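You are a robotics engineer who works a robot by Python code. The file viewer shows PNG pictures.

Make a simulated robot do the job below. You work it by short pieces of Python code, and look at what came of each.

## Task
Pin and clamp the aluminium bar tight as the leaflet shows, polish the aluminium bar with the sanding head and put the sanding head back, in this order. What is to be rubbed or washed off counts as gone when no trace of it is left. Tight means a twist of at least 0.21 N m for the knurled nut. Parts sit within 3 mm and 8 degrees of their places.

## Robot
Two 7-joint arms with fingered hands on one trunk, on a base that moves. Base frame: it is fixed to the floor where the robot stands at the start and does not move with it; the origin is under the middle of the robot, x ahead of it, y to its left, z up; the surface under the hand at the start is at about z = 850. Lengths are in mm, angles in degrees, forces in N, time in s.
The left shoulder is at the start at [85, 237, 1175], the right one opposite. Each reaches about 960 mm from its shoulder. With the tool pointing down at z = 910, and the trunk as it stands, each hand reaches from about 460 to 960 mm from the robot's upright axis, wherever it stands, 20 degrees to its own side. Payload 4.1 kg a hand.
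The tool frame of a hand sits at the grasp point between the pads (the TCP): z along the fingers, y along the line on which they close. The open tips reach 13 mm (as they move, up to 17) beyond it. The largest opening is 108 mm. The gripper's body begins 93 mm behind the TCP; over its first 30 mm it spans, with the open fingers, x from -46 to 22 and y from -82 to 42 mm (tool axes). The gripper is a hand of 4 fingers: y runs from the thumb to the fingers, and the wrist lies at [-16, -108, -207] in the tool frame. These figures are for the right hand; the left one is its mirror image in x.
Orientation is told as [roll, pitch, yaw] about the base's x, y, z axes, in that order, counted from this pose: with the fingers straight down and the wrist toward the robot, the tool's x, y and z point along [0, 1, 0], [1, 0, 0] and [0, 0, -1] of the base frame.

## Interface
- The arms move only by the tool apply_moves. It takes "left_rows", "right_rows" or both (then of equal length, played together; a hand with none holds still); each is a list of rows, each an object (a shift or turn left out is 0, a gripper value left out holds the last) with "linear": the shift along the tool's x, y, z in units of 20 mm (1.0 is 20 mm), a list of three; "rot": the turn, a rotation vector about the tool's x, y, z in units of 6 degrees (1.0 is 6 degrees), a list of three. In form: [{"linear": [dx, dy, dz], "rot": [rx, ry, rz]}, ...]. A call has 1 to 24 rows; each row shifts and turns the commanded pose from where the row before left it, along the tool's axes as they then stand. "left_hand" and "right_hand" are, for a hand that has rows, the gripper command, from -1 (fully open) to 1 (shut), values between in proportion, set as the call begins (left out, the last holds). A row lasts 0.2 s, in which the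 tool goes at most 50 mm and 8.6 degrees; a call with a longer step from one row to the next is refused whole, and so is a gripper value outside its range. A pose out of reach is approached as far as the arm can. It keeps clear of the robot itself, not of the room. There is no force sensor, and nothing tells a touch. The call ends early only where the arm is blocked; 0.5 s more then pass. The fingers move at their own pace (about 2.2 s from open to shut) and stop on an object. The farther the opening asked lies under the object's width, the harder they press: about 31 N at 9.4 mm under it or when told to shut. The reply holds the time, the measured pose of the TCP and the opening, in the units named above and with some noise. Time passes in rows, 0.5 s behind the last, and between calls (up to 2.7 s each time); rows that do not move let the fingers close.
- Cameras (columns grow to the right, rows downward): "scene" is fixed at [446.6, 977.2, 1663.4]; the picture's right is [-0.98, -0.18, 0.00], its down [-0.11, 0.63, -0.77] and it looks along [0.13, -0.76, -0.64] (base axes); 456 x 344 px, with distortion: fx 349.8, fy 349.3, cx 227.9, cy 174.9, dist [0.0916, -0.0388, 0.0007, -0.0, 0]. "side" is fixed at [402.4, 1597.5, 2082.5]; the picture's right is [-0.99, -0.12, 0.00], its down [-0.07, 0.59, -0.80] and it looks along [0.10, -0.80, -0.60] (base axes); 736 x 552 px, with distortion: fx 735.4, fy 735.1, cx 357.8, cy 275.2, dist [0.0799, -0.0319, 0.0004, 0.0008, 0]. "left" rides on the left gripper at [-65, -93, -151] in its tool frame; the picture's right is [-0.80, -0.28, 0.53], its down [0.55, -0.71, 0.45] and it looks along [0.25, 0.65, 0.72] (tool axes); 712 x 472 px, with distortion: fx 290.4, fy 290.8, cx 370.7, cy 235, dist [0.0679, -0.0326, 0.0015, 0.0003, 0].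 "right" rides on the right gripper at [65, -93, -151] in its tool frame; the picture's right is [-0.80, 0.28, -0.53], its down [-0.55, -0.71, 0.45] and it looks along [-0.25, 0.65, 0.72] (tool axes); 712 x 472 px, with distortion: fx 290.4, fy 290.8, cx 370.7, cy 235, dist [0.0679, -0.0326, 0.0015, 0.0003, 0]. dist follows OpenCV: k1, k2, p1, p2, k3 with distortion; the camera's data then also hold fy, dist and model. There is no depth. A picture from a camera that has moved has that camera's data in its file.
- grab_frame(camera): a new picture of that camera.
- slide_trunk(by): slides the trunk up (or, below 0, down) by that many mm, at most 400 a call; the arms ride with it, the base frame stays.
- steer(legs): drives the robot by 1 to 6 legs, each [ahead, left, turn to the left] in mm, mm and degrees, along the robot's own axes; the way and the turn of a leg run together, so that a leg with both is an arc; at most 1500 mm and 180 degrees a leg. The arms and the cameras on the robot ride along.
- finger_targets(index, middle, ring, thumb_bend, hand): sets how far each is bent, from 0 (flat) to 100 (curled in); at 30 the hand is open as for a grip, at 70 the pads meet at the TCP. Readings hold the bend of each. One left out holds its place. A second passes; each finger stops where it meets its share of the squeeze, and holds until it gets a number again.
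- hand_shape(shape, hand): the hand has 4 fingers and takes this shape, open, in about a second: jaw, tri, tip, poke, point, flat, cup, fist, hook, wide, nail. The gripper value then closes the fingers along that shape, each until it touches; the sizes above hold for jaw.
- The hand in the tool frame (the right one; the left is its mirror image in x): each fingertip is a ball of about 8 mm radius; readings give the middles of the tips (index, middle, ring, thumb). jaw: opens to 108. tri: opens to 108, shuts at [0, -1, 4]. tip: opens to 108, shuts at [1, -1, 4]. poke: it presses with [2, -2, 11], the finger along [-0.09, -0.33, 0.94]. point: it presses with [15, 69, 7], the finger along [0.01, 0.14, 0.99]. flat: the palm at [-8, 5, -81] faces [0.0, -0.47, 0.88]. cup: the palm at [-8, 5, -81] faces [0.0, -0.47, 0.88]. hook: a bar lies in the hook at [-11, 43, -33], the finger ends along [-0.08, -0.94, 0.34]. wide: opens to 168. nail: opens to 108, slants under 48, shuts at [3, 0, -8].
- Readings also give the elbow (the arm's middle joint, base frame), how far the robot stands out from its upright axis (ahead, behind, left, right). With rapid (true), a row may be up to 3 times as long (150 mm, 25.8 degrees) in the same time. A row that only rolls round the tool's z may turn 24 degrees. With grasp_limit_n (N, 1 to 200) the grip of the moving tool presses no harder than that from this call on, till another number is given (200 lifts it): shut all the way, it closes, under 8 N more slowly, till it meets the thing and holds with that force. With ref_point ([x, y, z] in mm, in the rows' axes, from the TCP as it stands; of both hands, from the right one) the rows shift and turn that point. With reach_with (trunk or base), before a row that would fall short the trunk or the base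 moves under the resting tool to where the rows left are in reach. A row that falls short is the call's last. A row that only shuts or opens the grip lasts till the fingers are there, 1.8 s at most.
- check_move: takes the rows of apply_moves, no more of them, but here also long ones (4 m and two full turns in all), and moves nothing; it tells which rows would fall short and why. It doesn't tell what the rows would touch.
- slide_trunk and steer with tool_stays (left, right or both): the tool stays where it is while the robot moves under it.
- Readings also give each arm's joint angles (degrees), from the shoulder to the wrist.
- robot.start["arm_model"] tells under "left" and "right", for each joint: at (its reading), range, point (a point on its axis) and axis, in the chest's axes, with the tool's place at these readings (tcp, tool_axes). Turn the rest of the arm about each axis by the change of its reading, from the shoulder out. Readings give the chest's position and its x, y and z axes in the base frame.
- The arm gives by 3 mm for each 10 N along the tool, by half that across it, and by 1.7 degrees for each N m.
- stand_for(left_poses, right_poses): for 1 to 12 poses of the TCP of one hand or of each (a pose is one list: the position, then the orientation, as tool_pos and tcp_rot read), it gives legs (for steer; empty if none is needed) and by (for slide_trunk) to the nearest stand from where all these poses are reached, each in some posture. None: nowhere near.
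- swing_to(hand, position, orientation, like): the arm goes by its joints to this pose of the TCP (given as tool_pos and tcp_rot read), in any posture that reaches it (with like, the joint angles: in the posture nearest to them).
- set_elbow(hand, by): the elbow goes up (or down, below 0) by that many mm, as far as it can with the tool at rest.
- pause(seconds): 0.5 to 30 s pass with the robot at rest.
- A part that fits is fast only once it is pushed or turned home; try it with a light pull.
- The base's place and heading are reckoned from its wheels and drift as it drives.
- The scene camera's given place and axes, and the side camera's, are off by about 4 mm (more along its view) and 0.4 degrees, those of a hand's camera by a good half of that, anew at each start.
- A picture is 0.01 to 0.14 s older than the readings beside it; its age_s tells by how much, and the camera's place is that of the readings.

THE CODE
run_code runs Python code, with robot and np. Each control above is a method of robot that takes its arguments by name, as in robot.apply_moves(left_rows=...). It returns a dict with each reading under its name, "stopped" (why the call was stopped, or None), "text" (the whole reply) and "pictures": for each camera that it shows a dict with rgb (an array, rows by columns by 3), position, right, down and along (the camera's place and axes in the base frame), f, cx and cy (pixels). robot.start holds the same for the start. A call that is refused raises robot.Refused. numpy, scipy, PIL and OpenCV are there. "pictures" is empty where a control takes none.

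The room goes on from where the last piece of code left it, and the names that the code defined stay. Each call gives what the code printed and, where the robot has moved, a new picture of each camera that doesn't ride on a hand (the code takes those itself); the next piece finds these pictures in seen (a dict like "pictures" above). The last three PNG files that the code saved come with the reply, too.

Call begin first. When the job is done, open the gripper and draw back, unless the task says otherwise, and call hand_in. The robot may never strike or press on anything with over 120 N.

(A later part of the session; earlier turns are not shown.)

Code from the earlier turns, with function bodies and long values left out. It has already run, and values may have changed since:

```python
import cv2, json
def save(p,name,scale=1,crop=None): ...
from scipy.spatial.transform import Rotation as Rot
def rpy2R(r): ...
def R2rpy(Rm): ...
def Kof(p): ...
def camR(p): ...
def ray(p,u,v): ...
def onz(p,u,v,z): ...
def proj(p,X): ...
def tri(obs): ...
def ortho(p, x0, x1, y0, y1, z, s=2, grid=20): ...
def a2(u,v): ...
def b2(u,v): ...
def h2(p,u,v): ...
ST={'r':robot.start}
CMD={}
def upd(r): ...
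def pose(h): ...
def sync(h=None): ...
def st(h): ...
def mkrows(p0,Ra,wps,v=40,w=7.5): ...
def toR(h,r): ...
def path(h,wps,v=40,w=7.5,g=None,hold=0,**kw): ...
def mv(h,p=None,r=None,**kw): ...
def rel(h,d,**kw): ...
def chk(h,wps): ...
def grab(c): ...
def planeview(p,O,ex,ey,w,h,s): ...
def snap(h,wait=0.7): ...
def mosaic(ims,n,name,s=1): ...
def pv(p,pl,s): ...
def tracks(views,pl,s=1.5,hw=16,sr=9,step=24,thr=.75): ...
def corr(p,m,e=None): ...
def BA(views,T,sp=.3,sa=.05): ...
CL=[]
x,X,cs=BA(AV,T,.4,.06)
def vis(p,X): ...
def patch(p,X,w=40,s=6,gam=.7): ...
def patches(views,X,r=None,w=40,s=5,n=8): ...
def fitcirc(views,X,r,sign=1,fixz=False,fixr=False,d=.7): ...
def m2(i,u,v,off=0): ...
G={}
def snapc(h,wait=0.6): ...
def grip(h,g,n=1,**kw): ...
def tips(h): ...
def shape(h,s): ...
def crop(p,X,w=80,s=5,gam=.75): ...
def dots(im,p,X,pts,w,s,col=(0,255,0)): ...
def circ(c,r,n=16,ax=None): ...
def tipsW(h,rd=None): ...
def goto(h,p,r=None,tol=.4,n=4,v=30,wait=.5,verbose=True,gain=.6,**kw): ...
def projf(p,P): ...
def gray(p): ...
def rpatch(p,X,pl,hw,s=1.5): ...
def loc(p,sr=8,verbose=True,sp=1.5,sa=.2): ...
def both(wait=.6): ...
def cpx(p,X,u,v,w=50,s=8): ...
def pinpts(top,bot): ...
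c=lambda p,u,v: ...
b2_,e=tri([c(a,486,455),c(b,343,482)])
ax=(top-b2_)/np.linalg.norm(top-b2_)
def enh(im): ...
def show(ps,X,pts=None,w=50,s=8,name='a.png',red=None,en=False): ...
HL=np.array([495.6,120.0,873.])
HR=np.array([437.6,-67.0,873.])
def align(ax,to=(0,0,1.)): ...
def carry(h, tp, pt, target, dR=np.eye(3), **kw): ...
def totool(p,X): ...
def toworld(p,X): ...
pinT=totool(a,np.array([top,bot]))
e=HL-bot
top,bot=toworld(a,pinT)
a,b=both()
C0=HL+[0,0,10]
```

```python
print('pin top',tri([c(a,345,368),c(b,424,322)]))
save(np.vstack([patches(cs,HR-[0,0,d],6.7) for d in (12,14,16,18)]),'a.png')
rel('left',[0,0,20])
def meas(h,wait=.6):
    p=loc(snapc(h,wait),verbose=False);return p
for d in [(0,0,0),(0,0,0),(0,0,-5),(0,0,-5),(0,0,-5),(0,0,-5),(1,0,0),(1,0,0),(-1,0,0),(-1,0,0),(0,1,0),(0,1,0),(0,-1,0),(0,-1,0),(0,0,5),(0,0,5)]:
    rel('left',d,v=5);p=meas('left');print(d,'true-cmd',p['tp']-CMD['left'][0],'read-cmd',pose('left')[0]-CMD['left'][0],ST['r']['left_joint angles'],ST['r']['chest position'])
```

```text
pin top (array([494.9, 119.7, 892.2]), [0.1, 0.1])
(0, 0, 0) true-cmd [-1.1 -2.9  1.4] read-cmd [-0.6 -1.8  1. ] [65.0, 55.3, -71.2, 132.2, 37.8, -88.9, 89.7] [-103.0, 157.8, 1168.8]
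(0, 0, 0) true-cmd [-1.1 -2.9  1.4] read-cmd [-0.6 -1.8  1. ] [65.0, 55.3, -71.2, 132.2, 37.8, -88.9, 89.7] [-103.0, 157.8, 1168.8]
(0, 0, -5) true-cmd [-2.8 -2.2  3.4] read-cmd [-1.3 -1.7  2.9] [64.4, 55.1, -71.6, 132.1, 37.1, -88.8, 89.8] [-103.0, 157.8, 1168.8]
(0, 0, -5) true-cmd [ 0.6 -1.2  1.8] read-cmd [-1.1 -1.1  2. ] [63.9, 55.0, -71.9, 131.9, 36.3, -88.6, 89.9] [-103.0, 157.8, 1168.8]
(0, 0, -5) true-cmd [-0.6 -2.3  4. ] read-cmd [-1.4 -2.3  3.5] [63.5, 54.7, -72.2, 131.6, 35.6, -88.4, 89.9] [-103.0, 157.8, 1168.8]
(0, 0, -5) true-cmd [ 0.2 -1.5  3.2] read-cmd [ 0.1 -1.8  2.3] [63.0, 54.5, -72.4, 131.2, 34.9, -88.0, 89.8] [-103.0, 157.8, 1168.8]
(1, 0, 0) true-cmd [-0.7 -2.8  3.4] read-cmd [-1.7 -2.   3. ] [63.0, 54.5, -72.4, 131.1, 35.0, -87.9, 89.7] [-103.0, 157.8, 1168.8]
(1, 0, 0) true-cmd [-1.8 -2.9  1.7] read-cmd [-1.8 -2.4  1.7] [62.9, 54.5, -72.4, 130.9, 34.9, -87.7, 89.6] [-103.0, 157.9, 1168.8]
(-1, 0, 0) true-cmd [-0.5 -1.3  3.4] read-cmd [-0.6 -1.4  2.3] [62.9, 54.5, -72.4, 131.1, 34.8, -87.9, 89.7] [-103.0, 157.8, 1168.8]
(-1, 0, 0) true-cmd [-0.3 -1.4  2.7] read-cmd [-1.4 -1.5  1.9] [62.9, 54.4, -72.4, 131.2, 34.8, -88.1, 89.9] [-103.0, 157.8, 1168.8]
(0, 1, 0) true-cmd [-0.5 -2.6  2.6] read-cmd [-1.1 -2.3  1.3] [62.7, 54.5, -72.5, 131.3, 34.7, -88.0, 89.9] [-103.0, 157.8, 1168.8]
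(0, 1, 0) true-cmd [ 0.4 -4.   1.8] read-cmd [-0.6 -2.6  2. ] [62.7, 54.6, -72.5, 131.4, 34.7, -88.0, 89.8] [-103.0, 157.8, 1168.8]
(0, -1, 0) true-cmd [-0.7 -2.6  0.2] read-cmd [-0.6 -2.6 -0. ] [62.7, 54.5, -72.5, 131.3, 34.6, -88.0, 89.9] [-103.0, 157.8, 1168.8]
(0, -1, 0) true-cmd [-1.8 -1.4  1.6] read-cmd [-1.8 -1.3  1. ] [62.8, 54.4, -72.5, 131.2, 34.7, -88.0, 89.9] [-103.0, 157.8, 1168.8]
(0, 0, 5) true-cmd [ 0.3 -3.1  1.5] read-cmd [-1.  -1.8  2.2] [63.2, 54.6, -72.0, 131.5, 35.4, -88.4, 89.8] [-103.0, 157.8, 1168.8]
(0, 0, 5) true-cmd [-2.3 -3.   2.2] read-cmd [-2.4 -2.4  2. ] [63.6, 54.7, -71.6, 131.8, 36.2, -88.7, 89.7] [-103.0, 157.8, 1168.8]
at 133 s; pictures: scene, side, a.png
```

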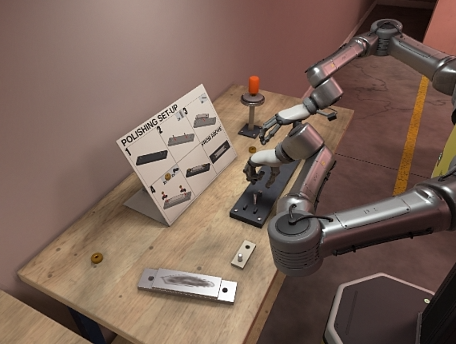

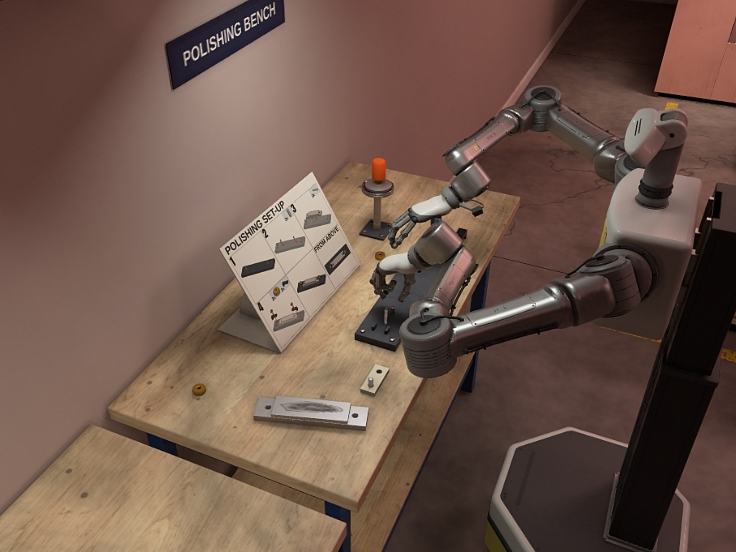

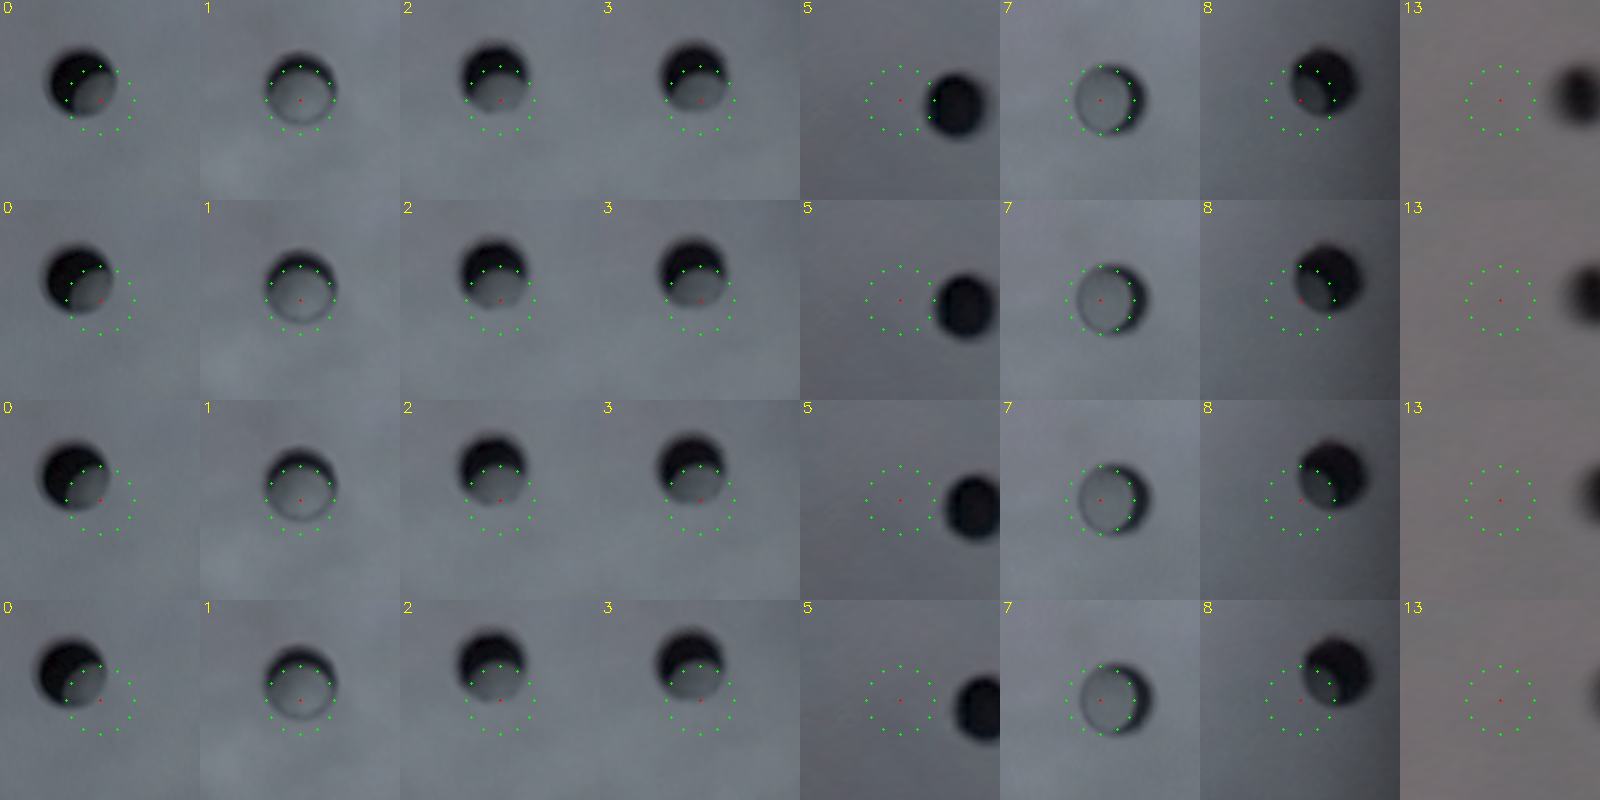

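```python
def trunk(by):
    r=upd(robot.slide_trunk(by=float(by)))
    for h in CMD: CMD[h][0]=CMD[h][0]+[0,0,by]
    return r
p=meas('left');print(p['tp'],R2rpy(p['tR']))
for d in [-3,-5,-1,9,10,-10]:
    trunk(d);p=meas('left');print(d,p['tp'],R2rpy(p['tR']),'true-cmd',p['tp']-CMD['left'][0],'read-cmd',pose('left')[0]-CMD['left'][0],ST['r']['left_joint angles'],ST['r']['chest position'],ST['r']['time_s'])
```

```text
[495.1 118.4 928.2] [  1.7  -2.2 -17. ]
-3 [496.8 120.8 925.7] [  1.6  -2.2 -16.8] true-cmd [-0.6 -0.6  2.8] read-cmd [-1.3 -0.9  2.4] [64.4, 55.1, -72.3, 131.9, 36.5, -88.3, 90.2] [-103.2, 158.9, 1165.6] 134.7
-5 [495.5 119.3 920.8] [  1.6  -2.1 -16.9] true-cmd [-2.  -2.   2.9] read-cmd [-2.7 -2.   2.5] [64.0, 55.0, -72.3, 131.8, 36.1, -88.3, 90.1] [-103.3, 159.1, 1161.6] 135.9
-1 [497.5 118.7 919.9] [  1.7  -2.1 -17. ] true-cmd [ 0.1 -2.6  3. ] read-cmd [-0.9 -1.4  2. ] [63.9, 54.9, -72.4, 131.8, 35.9, -88.3, 90.1] [-103.3, 159.1, 1161.6] 137.2
9 [495.4 119.  927.8] [  1.8  -2.1 -16.9] true-cmd [-2.1 -2.3  1.9] read-cmd [-2.  -2.   1.3] [64.3, 55.1, -72.3, 131.9, 36.4, -88.3, 90.2] [-103.3, 158.2, 1166.8] 138.7
10 [496.3 119.5 938. ] [  1.8  -2.1 -16.9] true-cmd [-1.2 -1.8  2.1] read-cmd [-1.7 -1.2  1.8] [64.3, 55.0, -72.3, 131.9, 36.4, -88.4, 90.2] [-103.6, 157.8, 1176.5] 140.1
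-10 [494.2 119.  928.5] [  1.8  -2.2 -16.8] true-cmd [-3.2 -2.4  2.6] read-cmd [-2.6 -1.8  2.6] [64.3, 55.0, -72.4, 131.9, 36.3, -88.3, 90.2] [-102.8, 158.2, 1167.6] 141.6
at 142 s; pictures: scene, side
```

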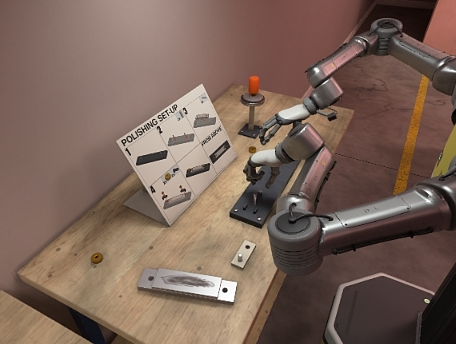

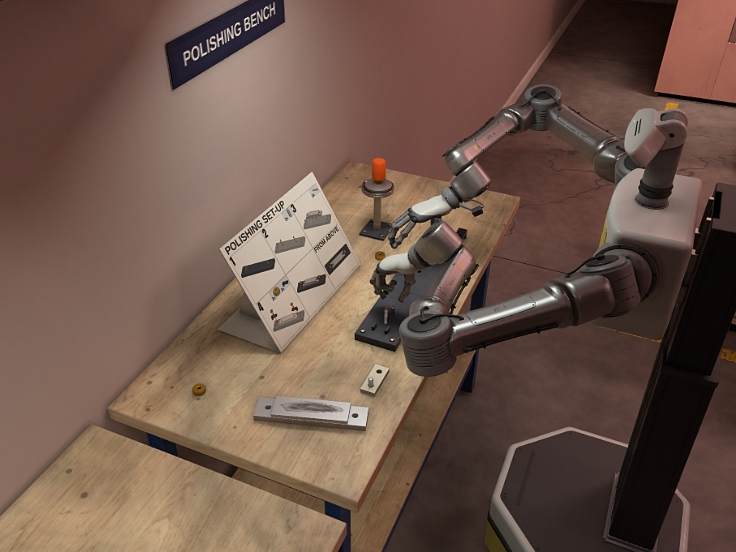

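```python
BIAS={'left':np.array([-1.1,-2.2,2.3]),'right':np.array([2.,-.8,-.6])}
def go(h,p,r=None,**kw): return mv(h,np.array(p,float)-BIAS[h],r,**kw)
def aim(h): return CMD[h][0]+BIAS[h]
def lb(p,k=.35):
    h=p['hand'];e=p['tp']-CMD[h][0];BIAS[h]=BIAS[h]*(1-k)+k*e;print('  true-cmd',e,'bias',BIAS[h])
P2=G['p2'][:3]
go('left',[495,120,965],[0,0,-17]);go('left',[P2[0],P2[1],960]);
mv('right',[470,160,990],[0,-10,25])
for z in(915,903):
    go('left',[P2[0],P2[1],z],v=15);lb(meas('left'))
go('left',[P2[0]+.3,P2[1]-.1,881],v=8)
a,b=both();lb(a)
show([a,b],P2,circ(P2,4.5),red=tipsW('left'))
```

```text
true-cmd [-3.1 -2.   0.8] bias [-1.8 -2.1  1.8]
  true-cmd [-3.7 -3.9  1.2] bias [-2.5 -2.7  1.6]
loc left 94 res 0.16 [-0.48, -0.29, 0.45, -0.06, 0.01, 0.03] tcp [523.4 381.3 881.3] [  0.1  -0.1 -16.9]
loc right 213 res 0.11 [-0.32, 0.22, -0.82, -0.01, 0.03, 0.08] tcp [474.1 161.9 985.9] [-0.  -9.9 25.1]
  true-cmd [-3.2 -1.9  1.9] bias [-2.7 -2.5  1.7]
at 151 s; pictures: scene, side, a.png
```

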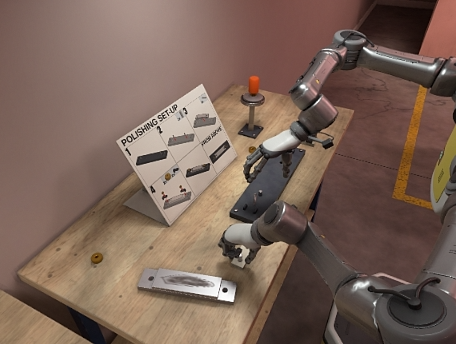

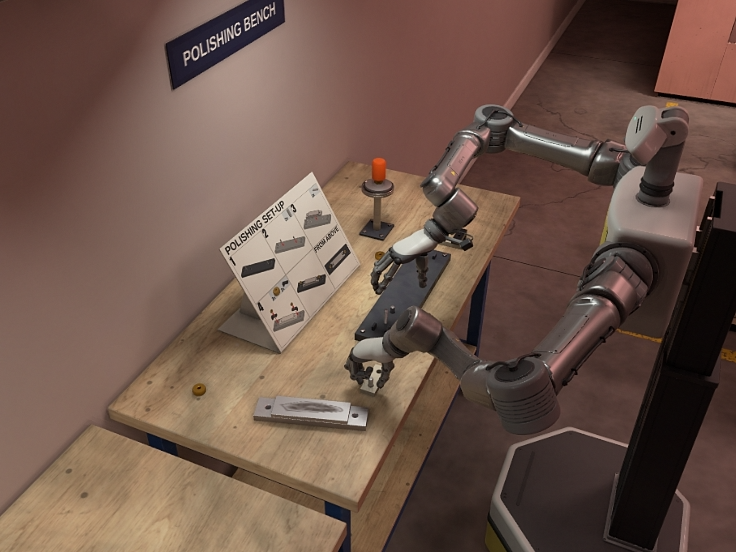

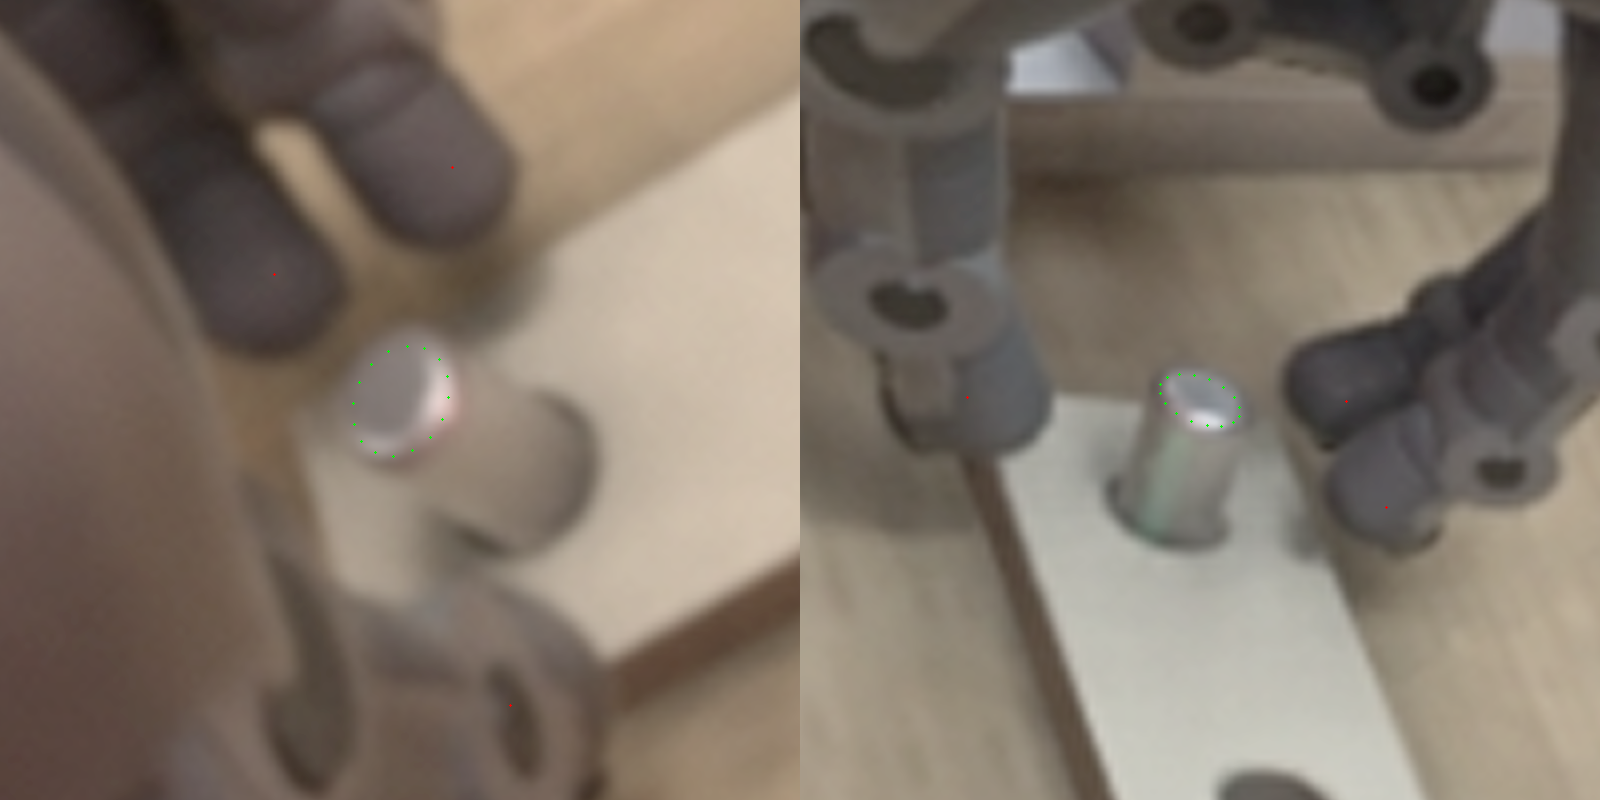

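```python
grip('left',1,3,grasp_limit_n=7);upd(robot.pause(seconds=1));tips('left')
rel('left',[0,0,15],v=4);rel('left',[0,0,70],v=15);tips('left')
path('right',[([420,-100,1000],[0,-10,15]),([385,-270,965],[0,-15,15])]);st('right')
go('left',[HR[0],HR[1],965],[0,0,-25],v=25)
go('left',[HR[0],HR[1],915],v=15)
a,b=both();lb(a);st('left');tips('left')
top,bot=toworld(a,pinT);C0=HR+[0,0,25]
show([a,b],C0,pinpts(top,bot),red=circ(HR,6.7),w=40,s=10,en=True)
```

```text
left w 3.6 bend [69.0, 70.0, 100.0, 67.0] tips [[-10.0, 6.8, 4.6], [8.9, 7.3, 3.6], [27.2, -5.0, -69.0], [-0.3, -12.9, 3.0]]
left w 3.4 bend [69.0, 70.0, 100.0, 67.0] tips [[-10.0, 6.8, 4.6], [8.9, 6.9, 3.9], [27.2, -5.0, -69.0], [-0.3, -12.9, 3.0]]
right t 160.1 pos [388.5, -268.0, 964.0] rot [0.2, -14.8, 15.2] w 108.0 bend [30.0, 30.0, 30.0, 30.0] | cmd [ 385. -270.  965.] [ -0. -15.  15.] 
   q [73.0, 87.4, -83.7, 111.0, -98.9, 20.7, -163.4] elb [-39.6, -466.9, 1250.6]
loc left 86 res 0.14 [1.51, -1.21, 0.96, -0.08, -0.01, -0.01] tcp [440.9 -67.3 916.2] [ -0.1  -0.1 -24.8]
loc right 88 res 0.09 [1.06, -0.95, -0.73, -0.09, -0.04, 0.19] tcp [ 388.9 -269.7  962.9] [  0.3 -14.9  15. ]
  true-cmd [ 0.5 -2.7  2.8] bias [-1.6 -2.6  2.1]
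left t 167.1 pos [439.4, -66.3, 915.2] rot [-0.2, -0.1, -24.8] w 2.1 bend [70.0, 70.0, 100.0, 68.0] | cmd [440.3 -64.5 913.3] [  0.   0. -25.] 
   q [70.8, 28.7, -74.2, 116.4, 37.3, -92.1, 90.5] elb [418.9, 329.2, 1083.9]
left w 2.1 bend [70.0, 70.0, 100.0, 68.0] tips [[-10.0, 6.8, 4.6], [8.9, 6.9, 3.9], [27.2, -5.0, -69.0], [-0.3, -12.9, 3.0]]
at 167 s; pictures: scene, side, a.png
```

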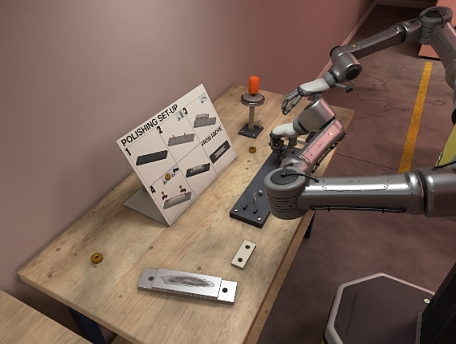

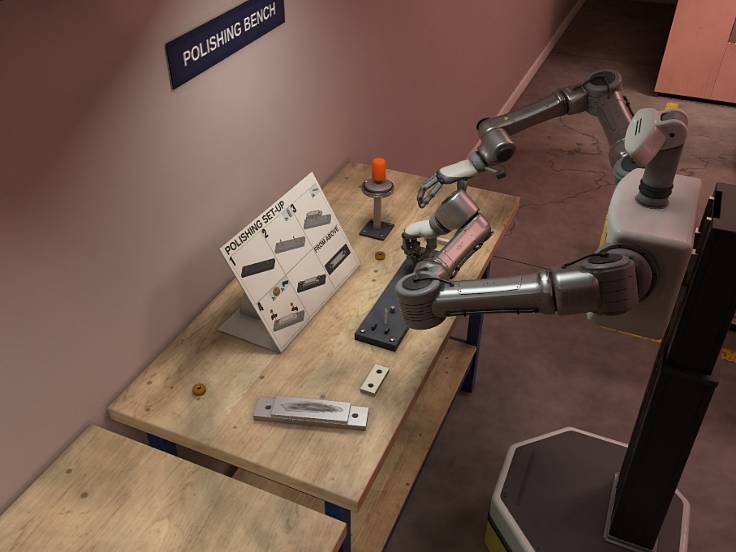

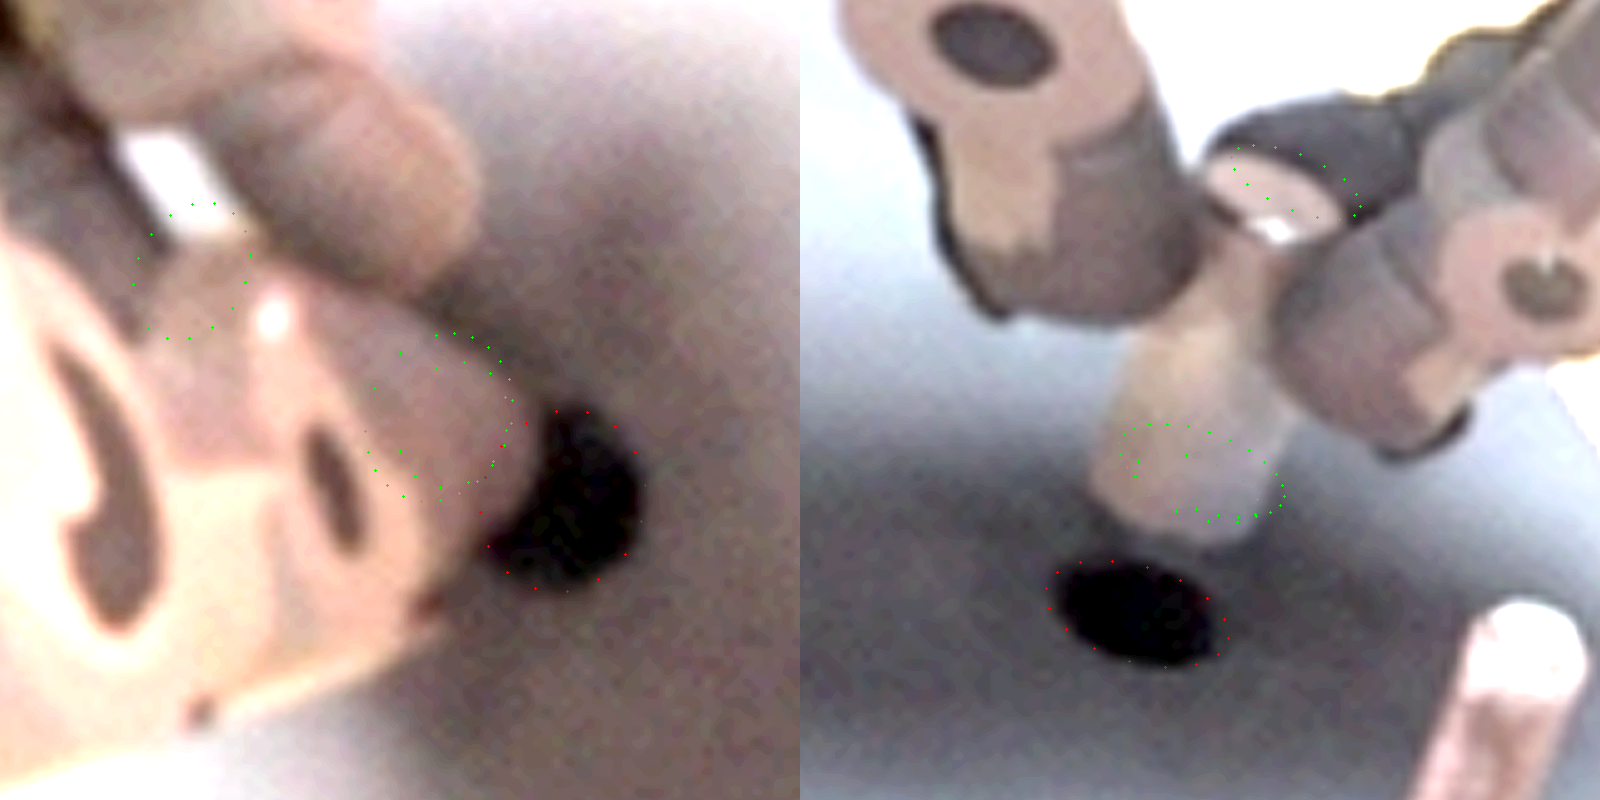

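```python
top,e=tri([c(a,205,300),c(b,473,193)]);print(top,e)
b2_,e=tri([c(a,468,440),c(b,373,488)]);print(b2_,e)
ax=(top-b2_)/np.linalg.norm(top-b2_);print(ax*57.3,np.linalg.norm(top-b2_));bot=b2_-2*ax
pinT=totool(a,np.array([top,bot]));print(pinT)
def put(h,ptT,target,Rn=None,**kw):
    Rn=CMD[h][1] if Rn is None else toR(h,Rn)
    return go(h,np.array(target)-Rn@ptT,Rn,**kw)
put('left',pinT[1],HR+[0,0,7],align(ax)@CMD['left'][1],v=5);lb(meas('left'))
put('left',pinT[1],HR+[0,0,3.5],v=5)
a,b=both();lb(a);top,bot=toworld(a,pinT);print(top,bot);C0=HR+[0,0,15]
show([a,b],C0,pinpts(top,bot),red=circ(HR,6.7),w=40,s=10,en=True)
```

```text
[440.4 -65.5 918.4] [0.0, 0.0]
[437.5 -67.1 888.1] [0.1, 0.1]
[ 5.5  2.9 57. ] 30.505461929956393
[[ 1.4 -1.1 -2.3]
 [-1.3 -3.3 30. ]]
  true-cmd [-1.6 -0.3  1.9] bias [-1.6 -1.8  2. ]
loc left 85 res 0.12 [-0.04, -0.83, 0.58, -0.19, -0.12, 0.01] tcp [437.6 -67.8 906.8] [  4.8  -3.7 -24.9]
loc right 92 res 0.1 [1.15, -1.2, -0.48, -0.11, -0.08, 0.15] tcp [ 388.9 -269.8  963.1] [  0.3 -14.9  15. ]
  true-cmd [-2.3 -0.9  2.1] bias [-1.8 -1.5  2. ]
[436.9 -66.2 909.1] [436.8 -66.1 876.6]
at 170 s; pictures: scene, side, a.png
```

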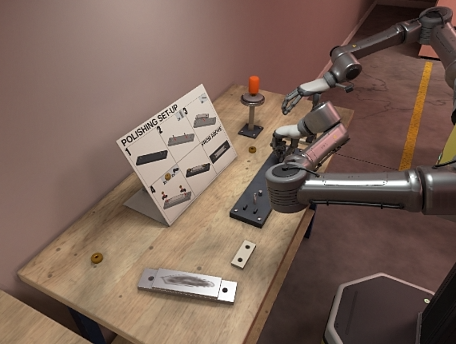

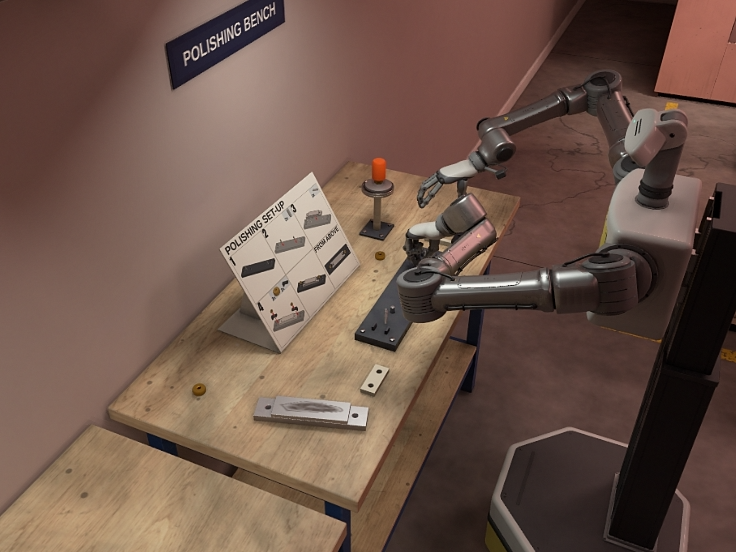

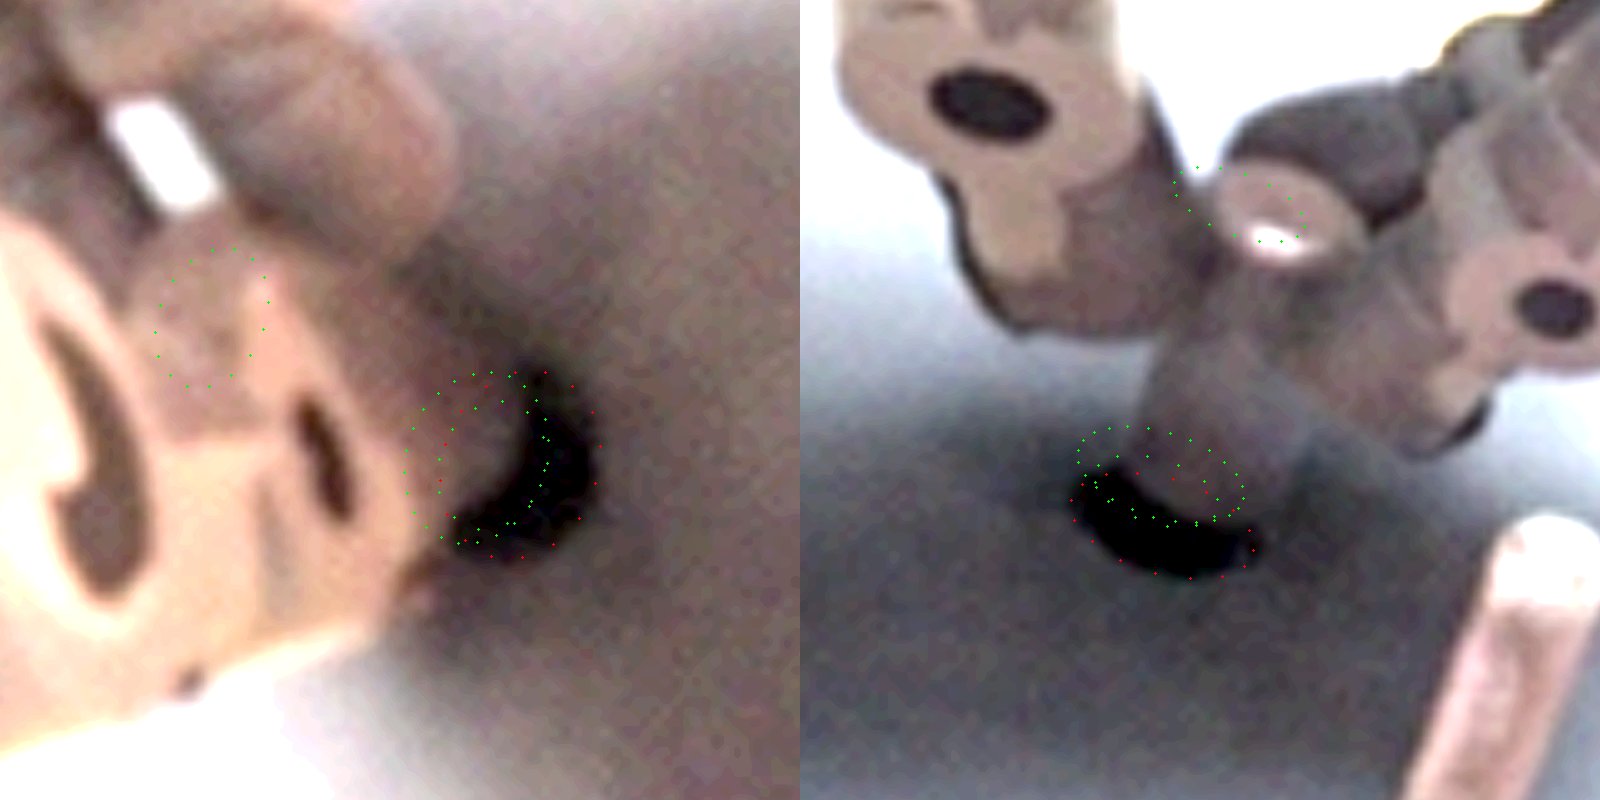

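```python
tips('left')
ims=[]
for i in range(4):
    upd(robot.pause(seconds=1));tips('left');bb=snapc('right',0);ims.append(enh(crop(bb,C0,40,5)))
save(np.hstack(ims),'b.png')
top,e=tri([c(a,190,275),c(b,485,205)]);print(top,e)
b2_,e=tri([c(a,452,420),c(b,410,472)]);print(b2_,e)
ax=(top-b2_)/np.linalg.norm(top-b2_);print(ax*57.3,np.linalg.norm(top-b2_));bot=b2_-2*ax
print(totool(a,np.array([top,bot])))
show([a,b],C0,pinpts(top,bot),red=circ(HR,6.7),w=40,s=10,en=True)
```

```text
left w 2.6 bend [70.0, 70.0, 100.0, 67.0] tips [[-9.1, 7.4, 5.5], [8.9, 6.9, 3.9], [27.2, -5.0, -69.0], [-0.3, -12.9, 3.0]]
left w 2.9 bend [70.0, 70.0, 100.0, 67.0] tips [[-9.1, 7.4, 5.5], [8.9, 6.9, 3.9], [27.2, -5.0, -69.0], [-0.3, -12.9, 3.0]]
left w 3.4 bend [70.0, 70.0, 100.0, 67.0] tips [[-9.1, 7.4, 5.5], [8.9, 6.9, 3.9], [27.2, -5.0, -69.0], [-0.3, -12.9, 3.0]]
left w 4.1 bend [70.0, 70.0, 100.0, 67.0] tips [[-9.1, 7.4, 5.5], [8.9, 6.9, 3.9], [27.2, -5.0, -69.0], [-0.3, -12.9, 3.0]]
left w 4.4 bend [70.0, 70.0, 100.0, 66.0] tips [[-9.4, 7.2, 3.8], [9.0, 6.2, 2.7], [27.2, -5.0, -69.0], [-0.3, -12.9, 3.0]]
[440.  -67.3 909.6] [0.0, 0.0]
[440.6 -66.9 878.5] [0.2, 0.2]
[-1.  -0.6 57.3] 31.02852474224071
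[[ 1.7  2.2 -2.5]
 [-0.5  0.4 30.4]]
at 174 s; pictures: scene, side, b.png, a.png
```

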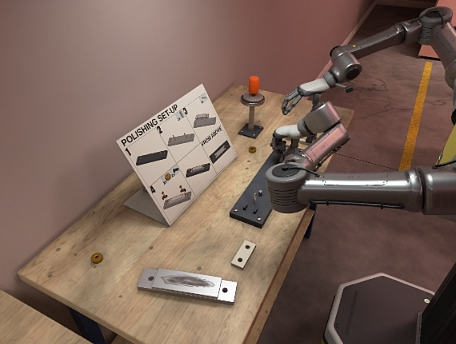

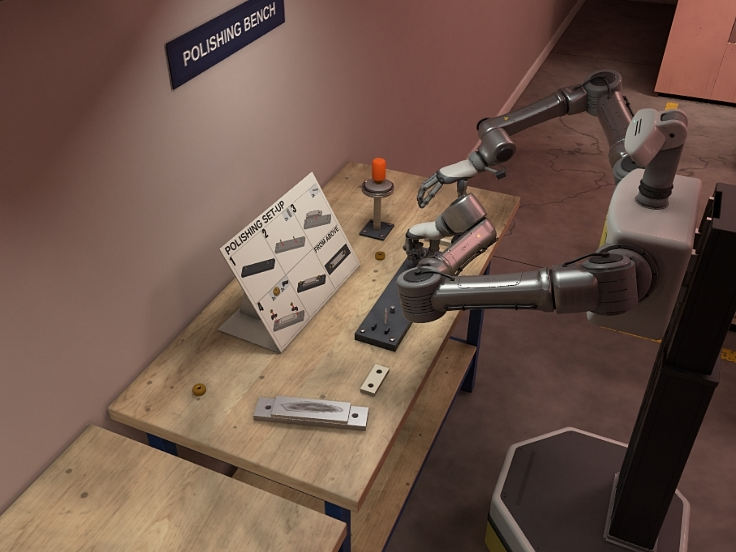

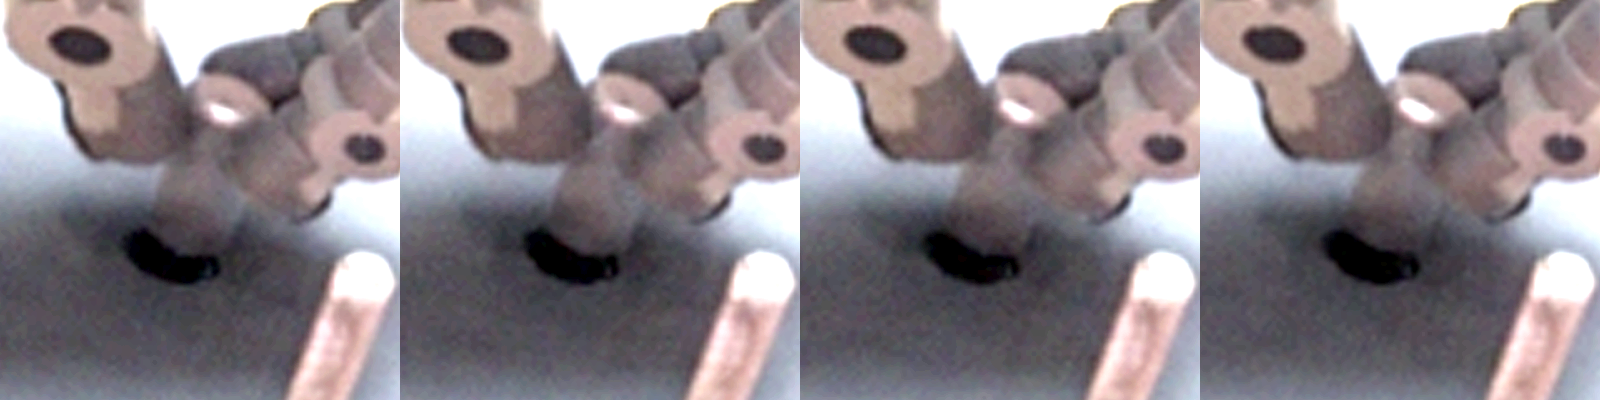

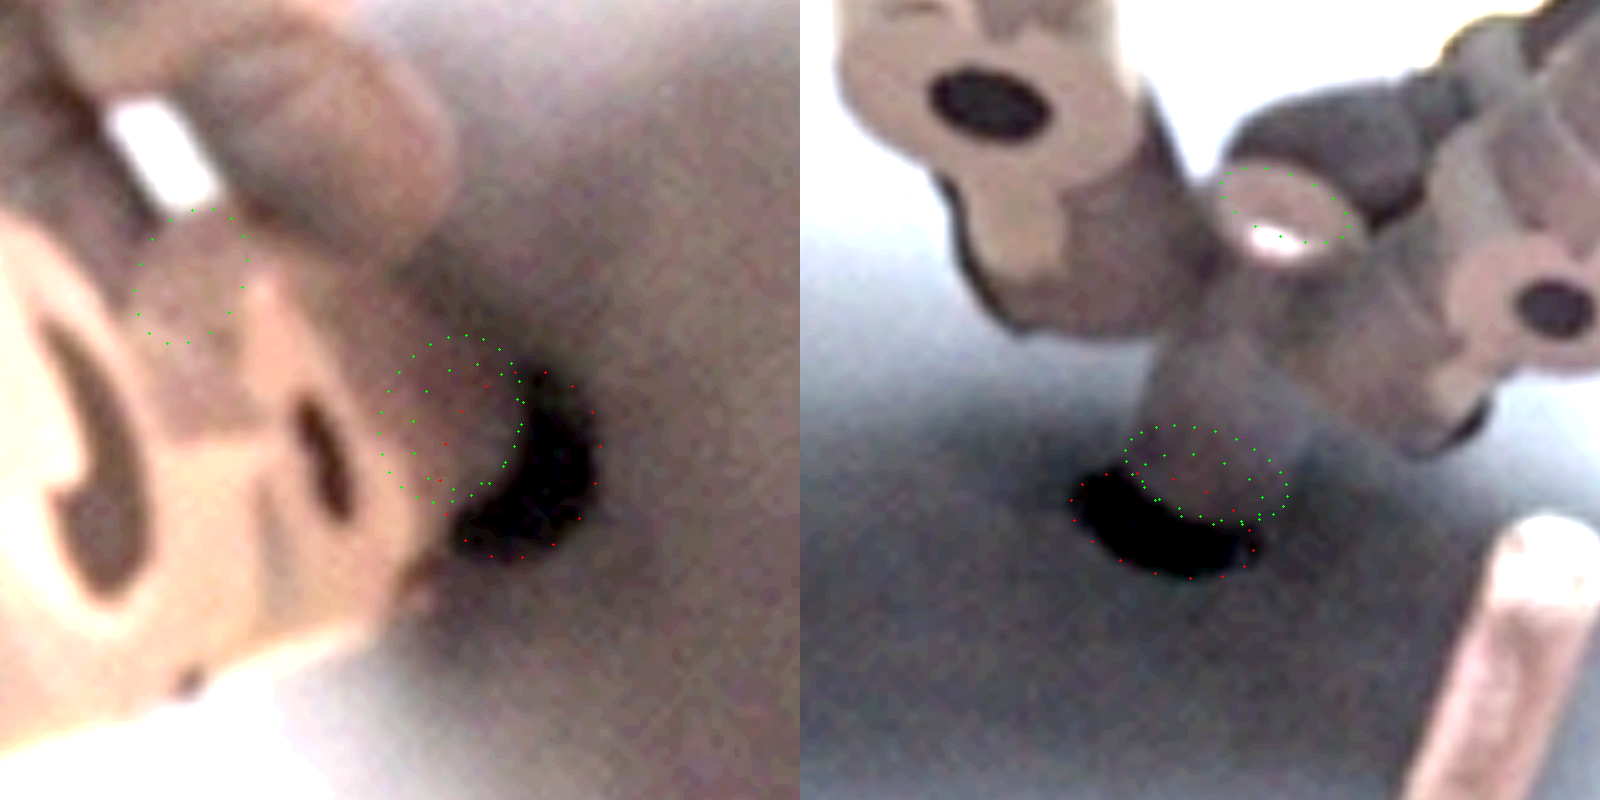

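```python
pinT=totool(a,np.array([top,bot]))
put('left',pinT[1],HR+[0.3,0,2],v=5)
a,b=both();lb(a);top,bot=toworld(a,pinT);print(top,bot);tips('left')
show([a,b],C0,pinpts(top,bot),red=circ(HR,6.7),w=40,s=10,en=True)
```

```text
loc left 79 res 0.11 [0.74, -0.24, 1.63, -0.04, 0.06, -0.02] tcp [435.6 -67.8 906.6] [  5.   -3.9 -24.9]
loc right 89 res 0.09 [1.17, -1.36, -0.74, -0.14, -0.05, 0.15] tcp [ 389.  -269.9  962.9] [  0.4 -14.9  15. ]
  true-cmd [-1.1 -1.4  3.4] bias [-1.6 -1.4  2.5]
[438.  -67.3 909.3] [438.7 -66.9 876.3]
left w 3.9 bend [70.0, 70.0, 100.0, 67.0] tips [[-9.1, 6.8, 4.3], [9.4, 7.1, 3.3], [27.2, -5.0, -69.0], [-0.3, -12.9, 3.0]]
at 175 s; pictures: scene, side, a.png
```

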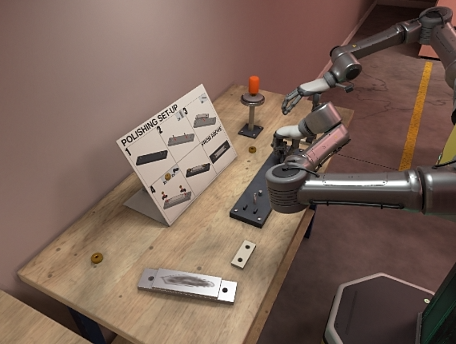

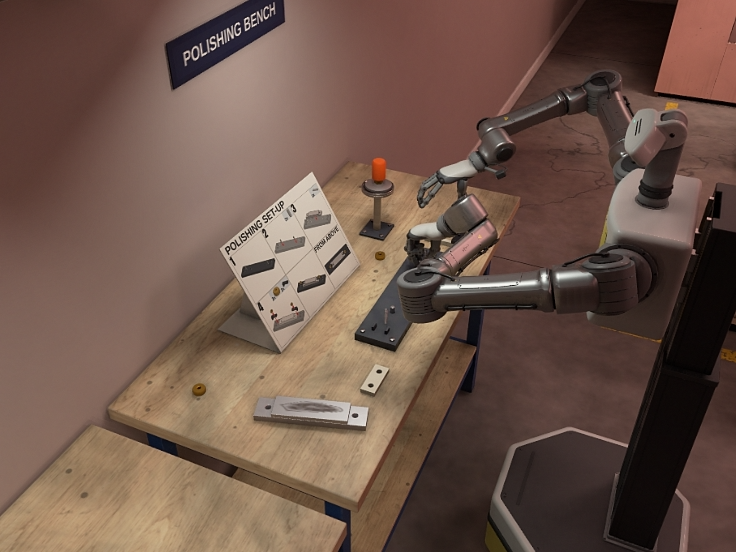

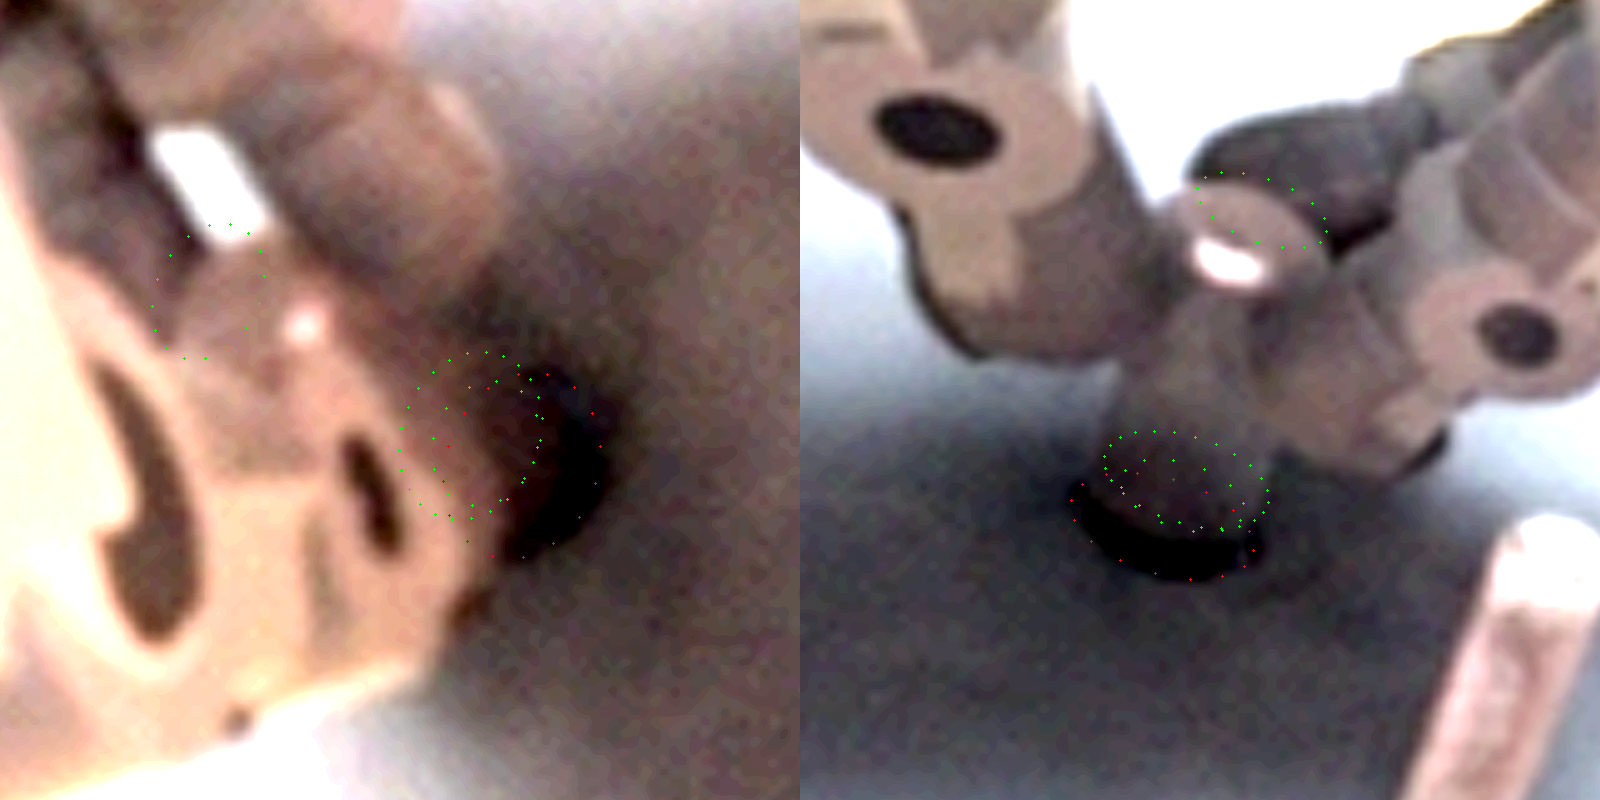

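```python
a_prev=a
rel('left',[0,0,-8],v=2)
a,b=both();top,bot=toworld(a,pinT);print(top,bot);tips('left')
show([a,b],C0,pinpts(top,bot),red=circ(HR,6.7),w=40,s=10,en=True)
def shift(p,q,box):
    x0,y0,x1,y1=box;m=cv2.matchTemplate(gray(q)[y0-6:y1+6,x0-6:x1+6],gray(p)[y0:y1,x0:x1],cv2.TM_CCOEFF_NORMED);i,j=np.unravel_index(m.argmax(),m.shape)
    if min(i,j)==0 or max(i,j)==12: return None
    return round(j-6+.5*(m[i,j-1]-m[i,j+1])/(m[i,j-1]-2*m[i,j]+m[i,j+1]),2),round(i-6+.5*(m[i-1,j]-m[i+1,j])/(m[i-1,j]-2*m[i,j]+m[i+1,j]),2),round(m.max(),2)
for q in [CL[1],CL[2],CL[3],a_prev,a]: print(shift(CL[0],q,(20,250,80,285)))
save(np.hstack([a_prev['rgb'][150:350,220:420],a['rgb'][150:350,220:420]]),'b.png',4)
```

```text
loc left 85 res 0.15 [1.18, -1.12, 1.35, -0.02, -0.09, -0.02] tcp [436.  -69.7 898.5] [  4.9  -3.8 -24.9]
loc right 93 res 0.1 [1.12, -1.13, -0.75, -0.12, -0.04, 0.16] tcp [ 388.9 -269.8  962.9] [  0.3 -14.9  15. ]
[438.4 -69.2 901.2] [439.  -68.9 868.2]
left w 3.6 bend [70.0, 70.0, 100.0, 67.0] tips [[-9.1, 6.8, 4.3], [9.4, 7.1, 3.3], [27.2, -5.0, -69.0], [-0.3, -12.9, 3.0]]
(np.float64(0.05), np.float64(-0.04), np.float32(0.99))
(np.float64(0.78), np.float64(-0.17), np.float32(0.95))
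(np.float64(-0.09), np.float64(0.12), np.float32(0.98))
(np.float64(0.31), np.float64(-0.11), np.float32(0.97))
(np.float64(0.31), np.float64(-0.13), np.float32(0.97))
at 177 s; pictures: scene, side, a.png, b.png
```

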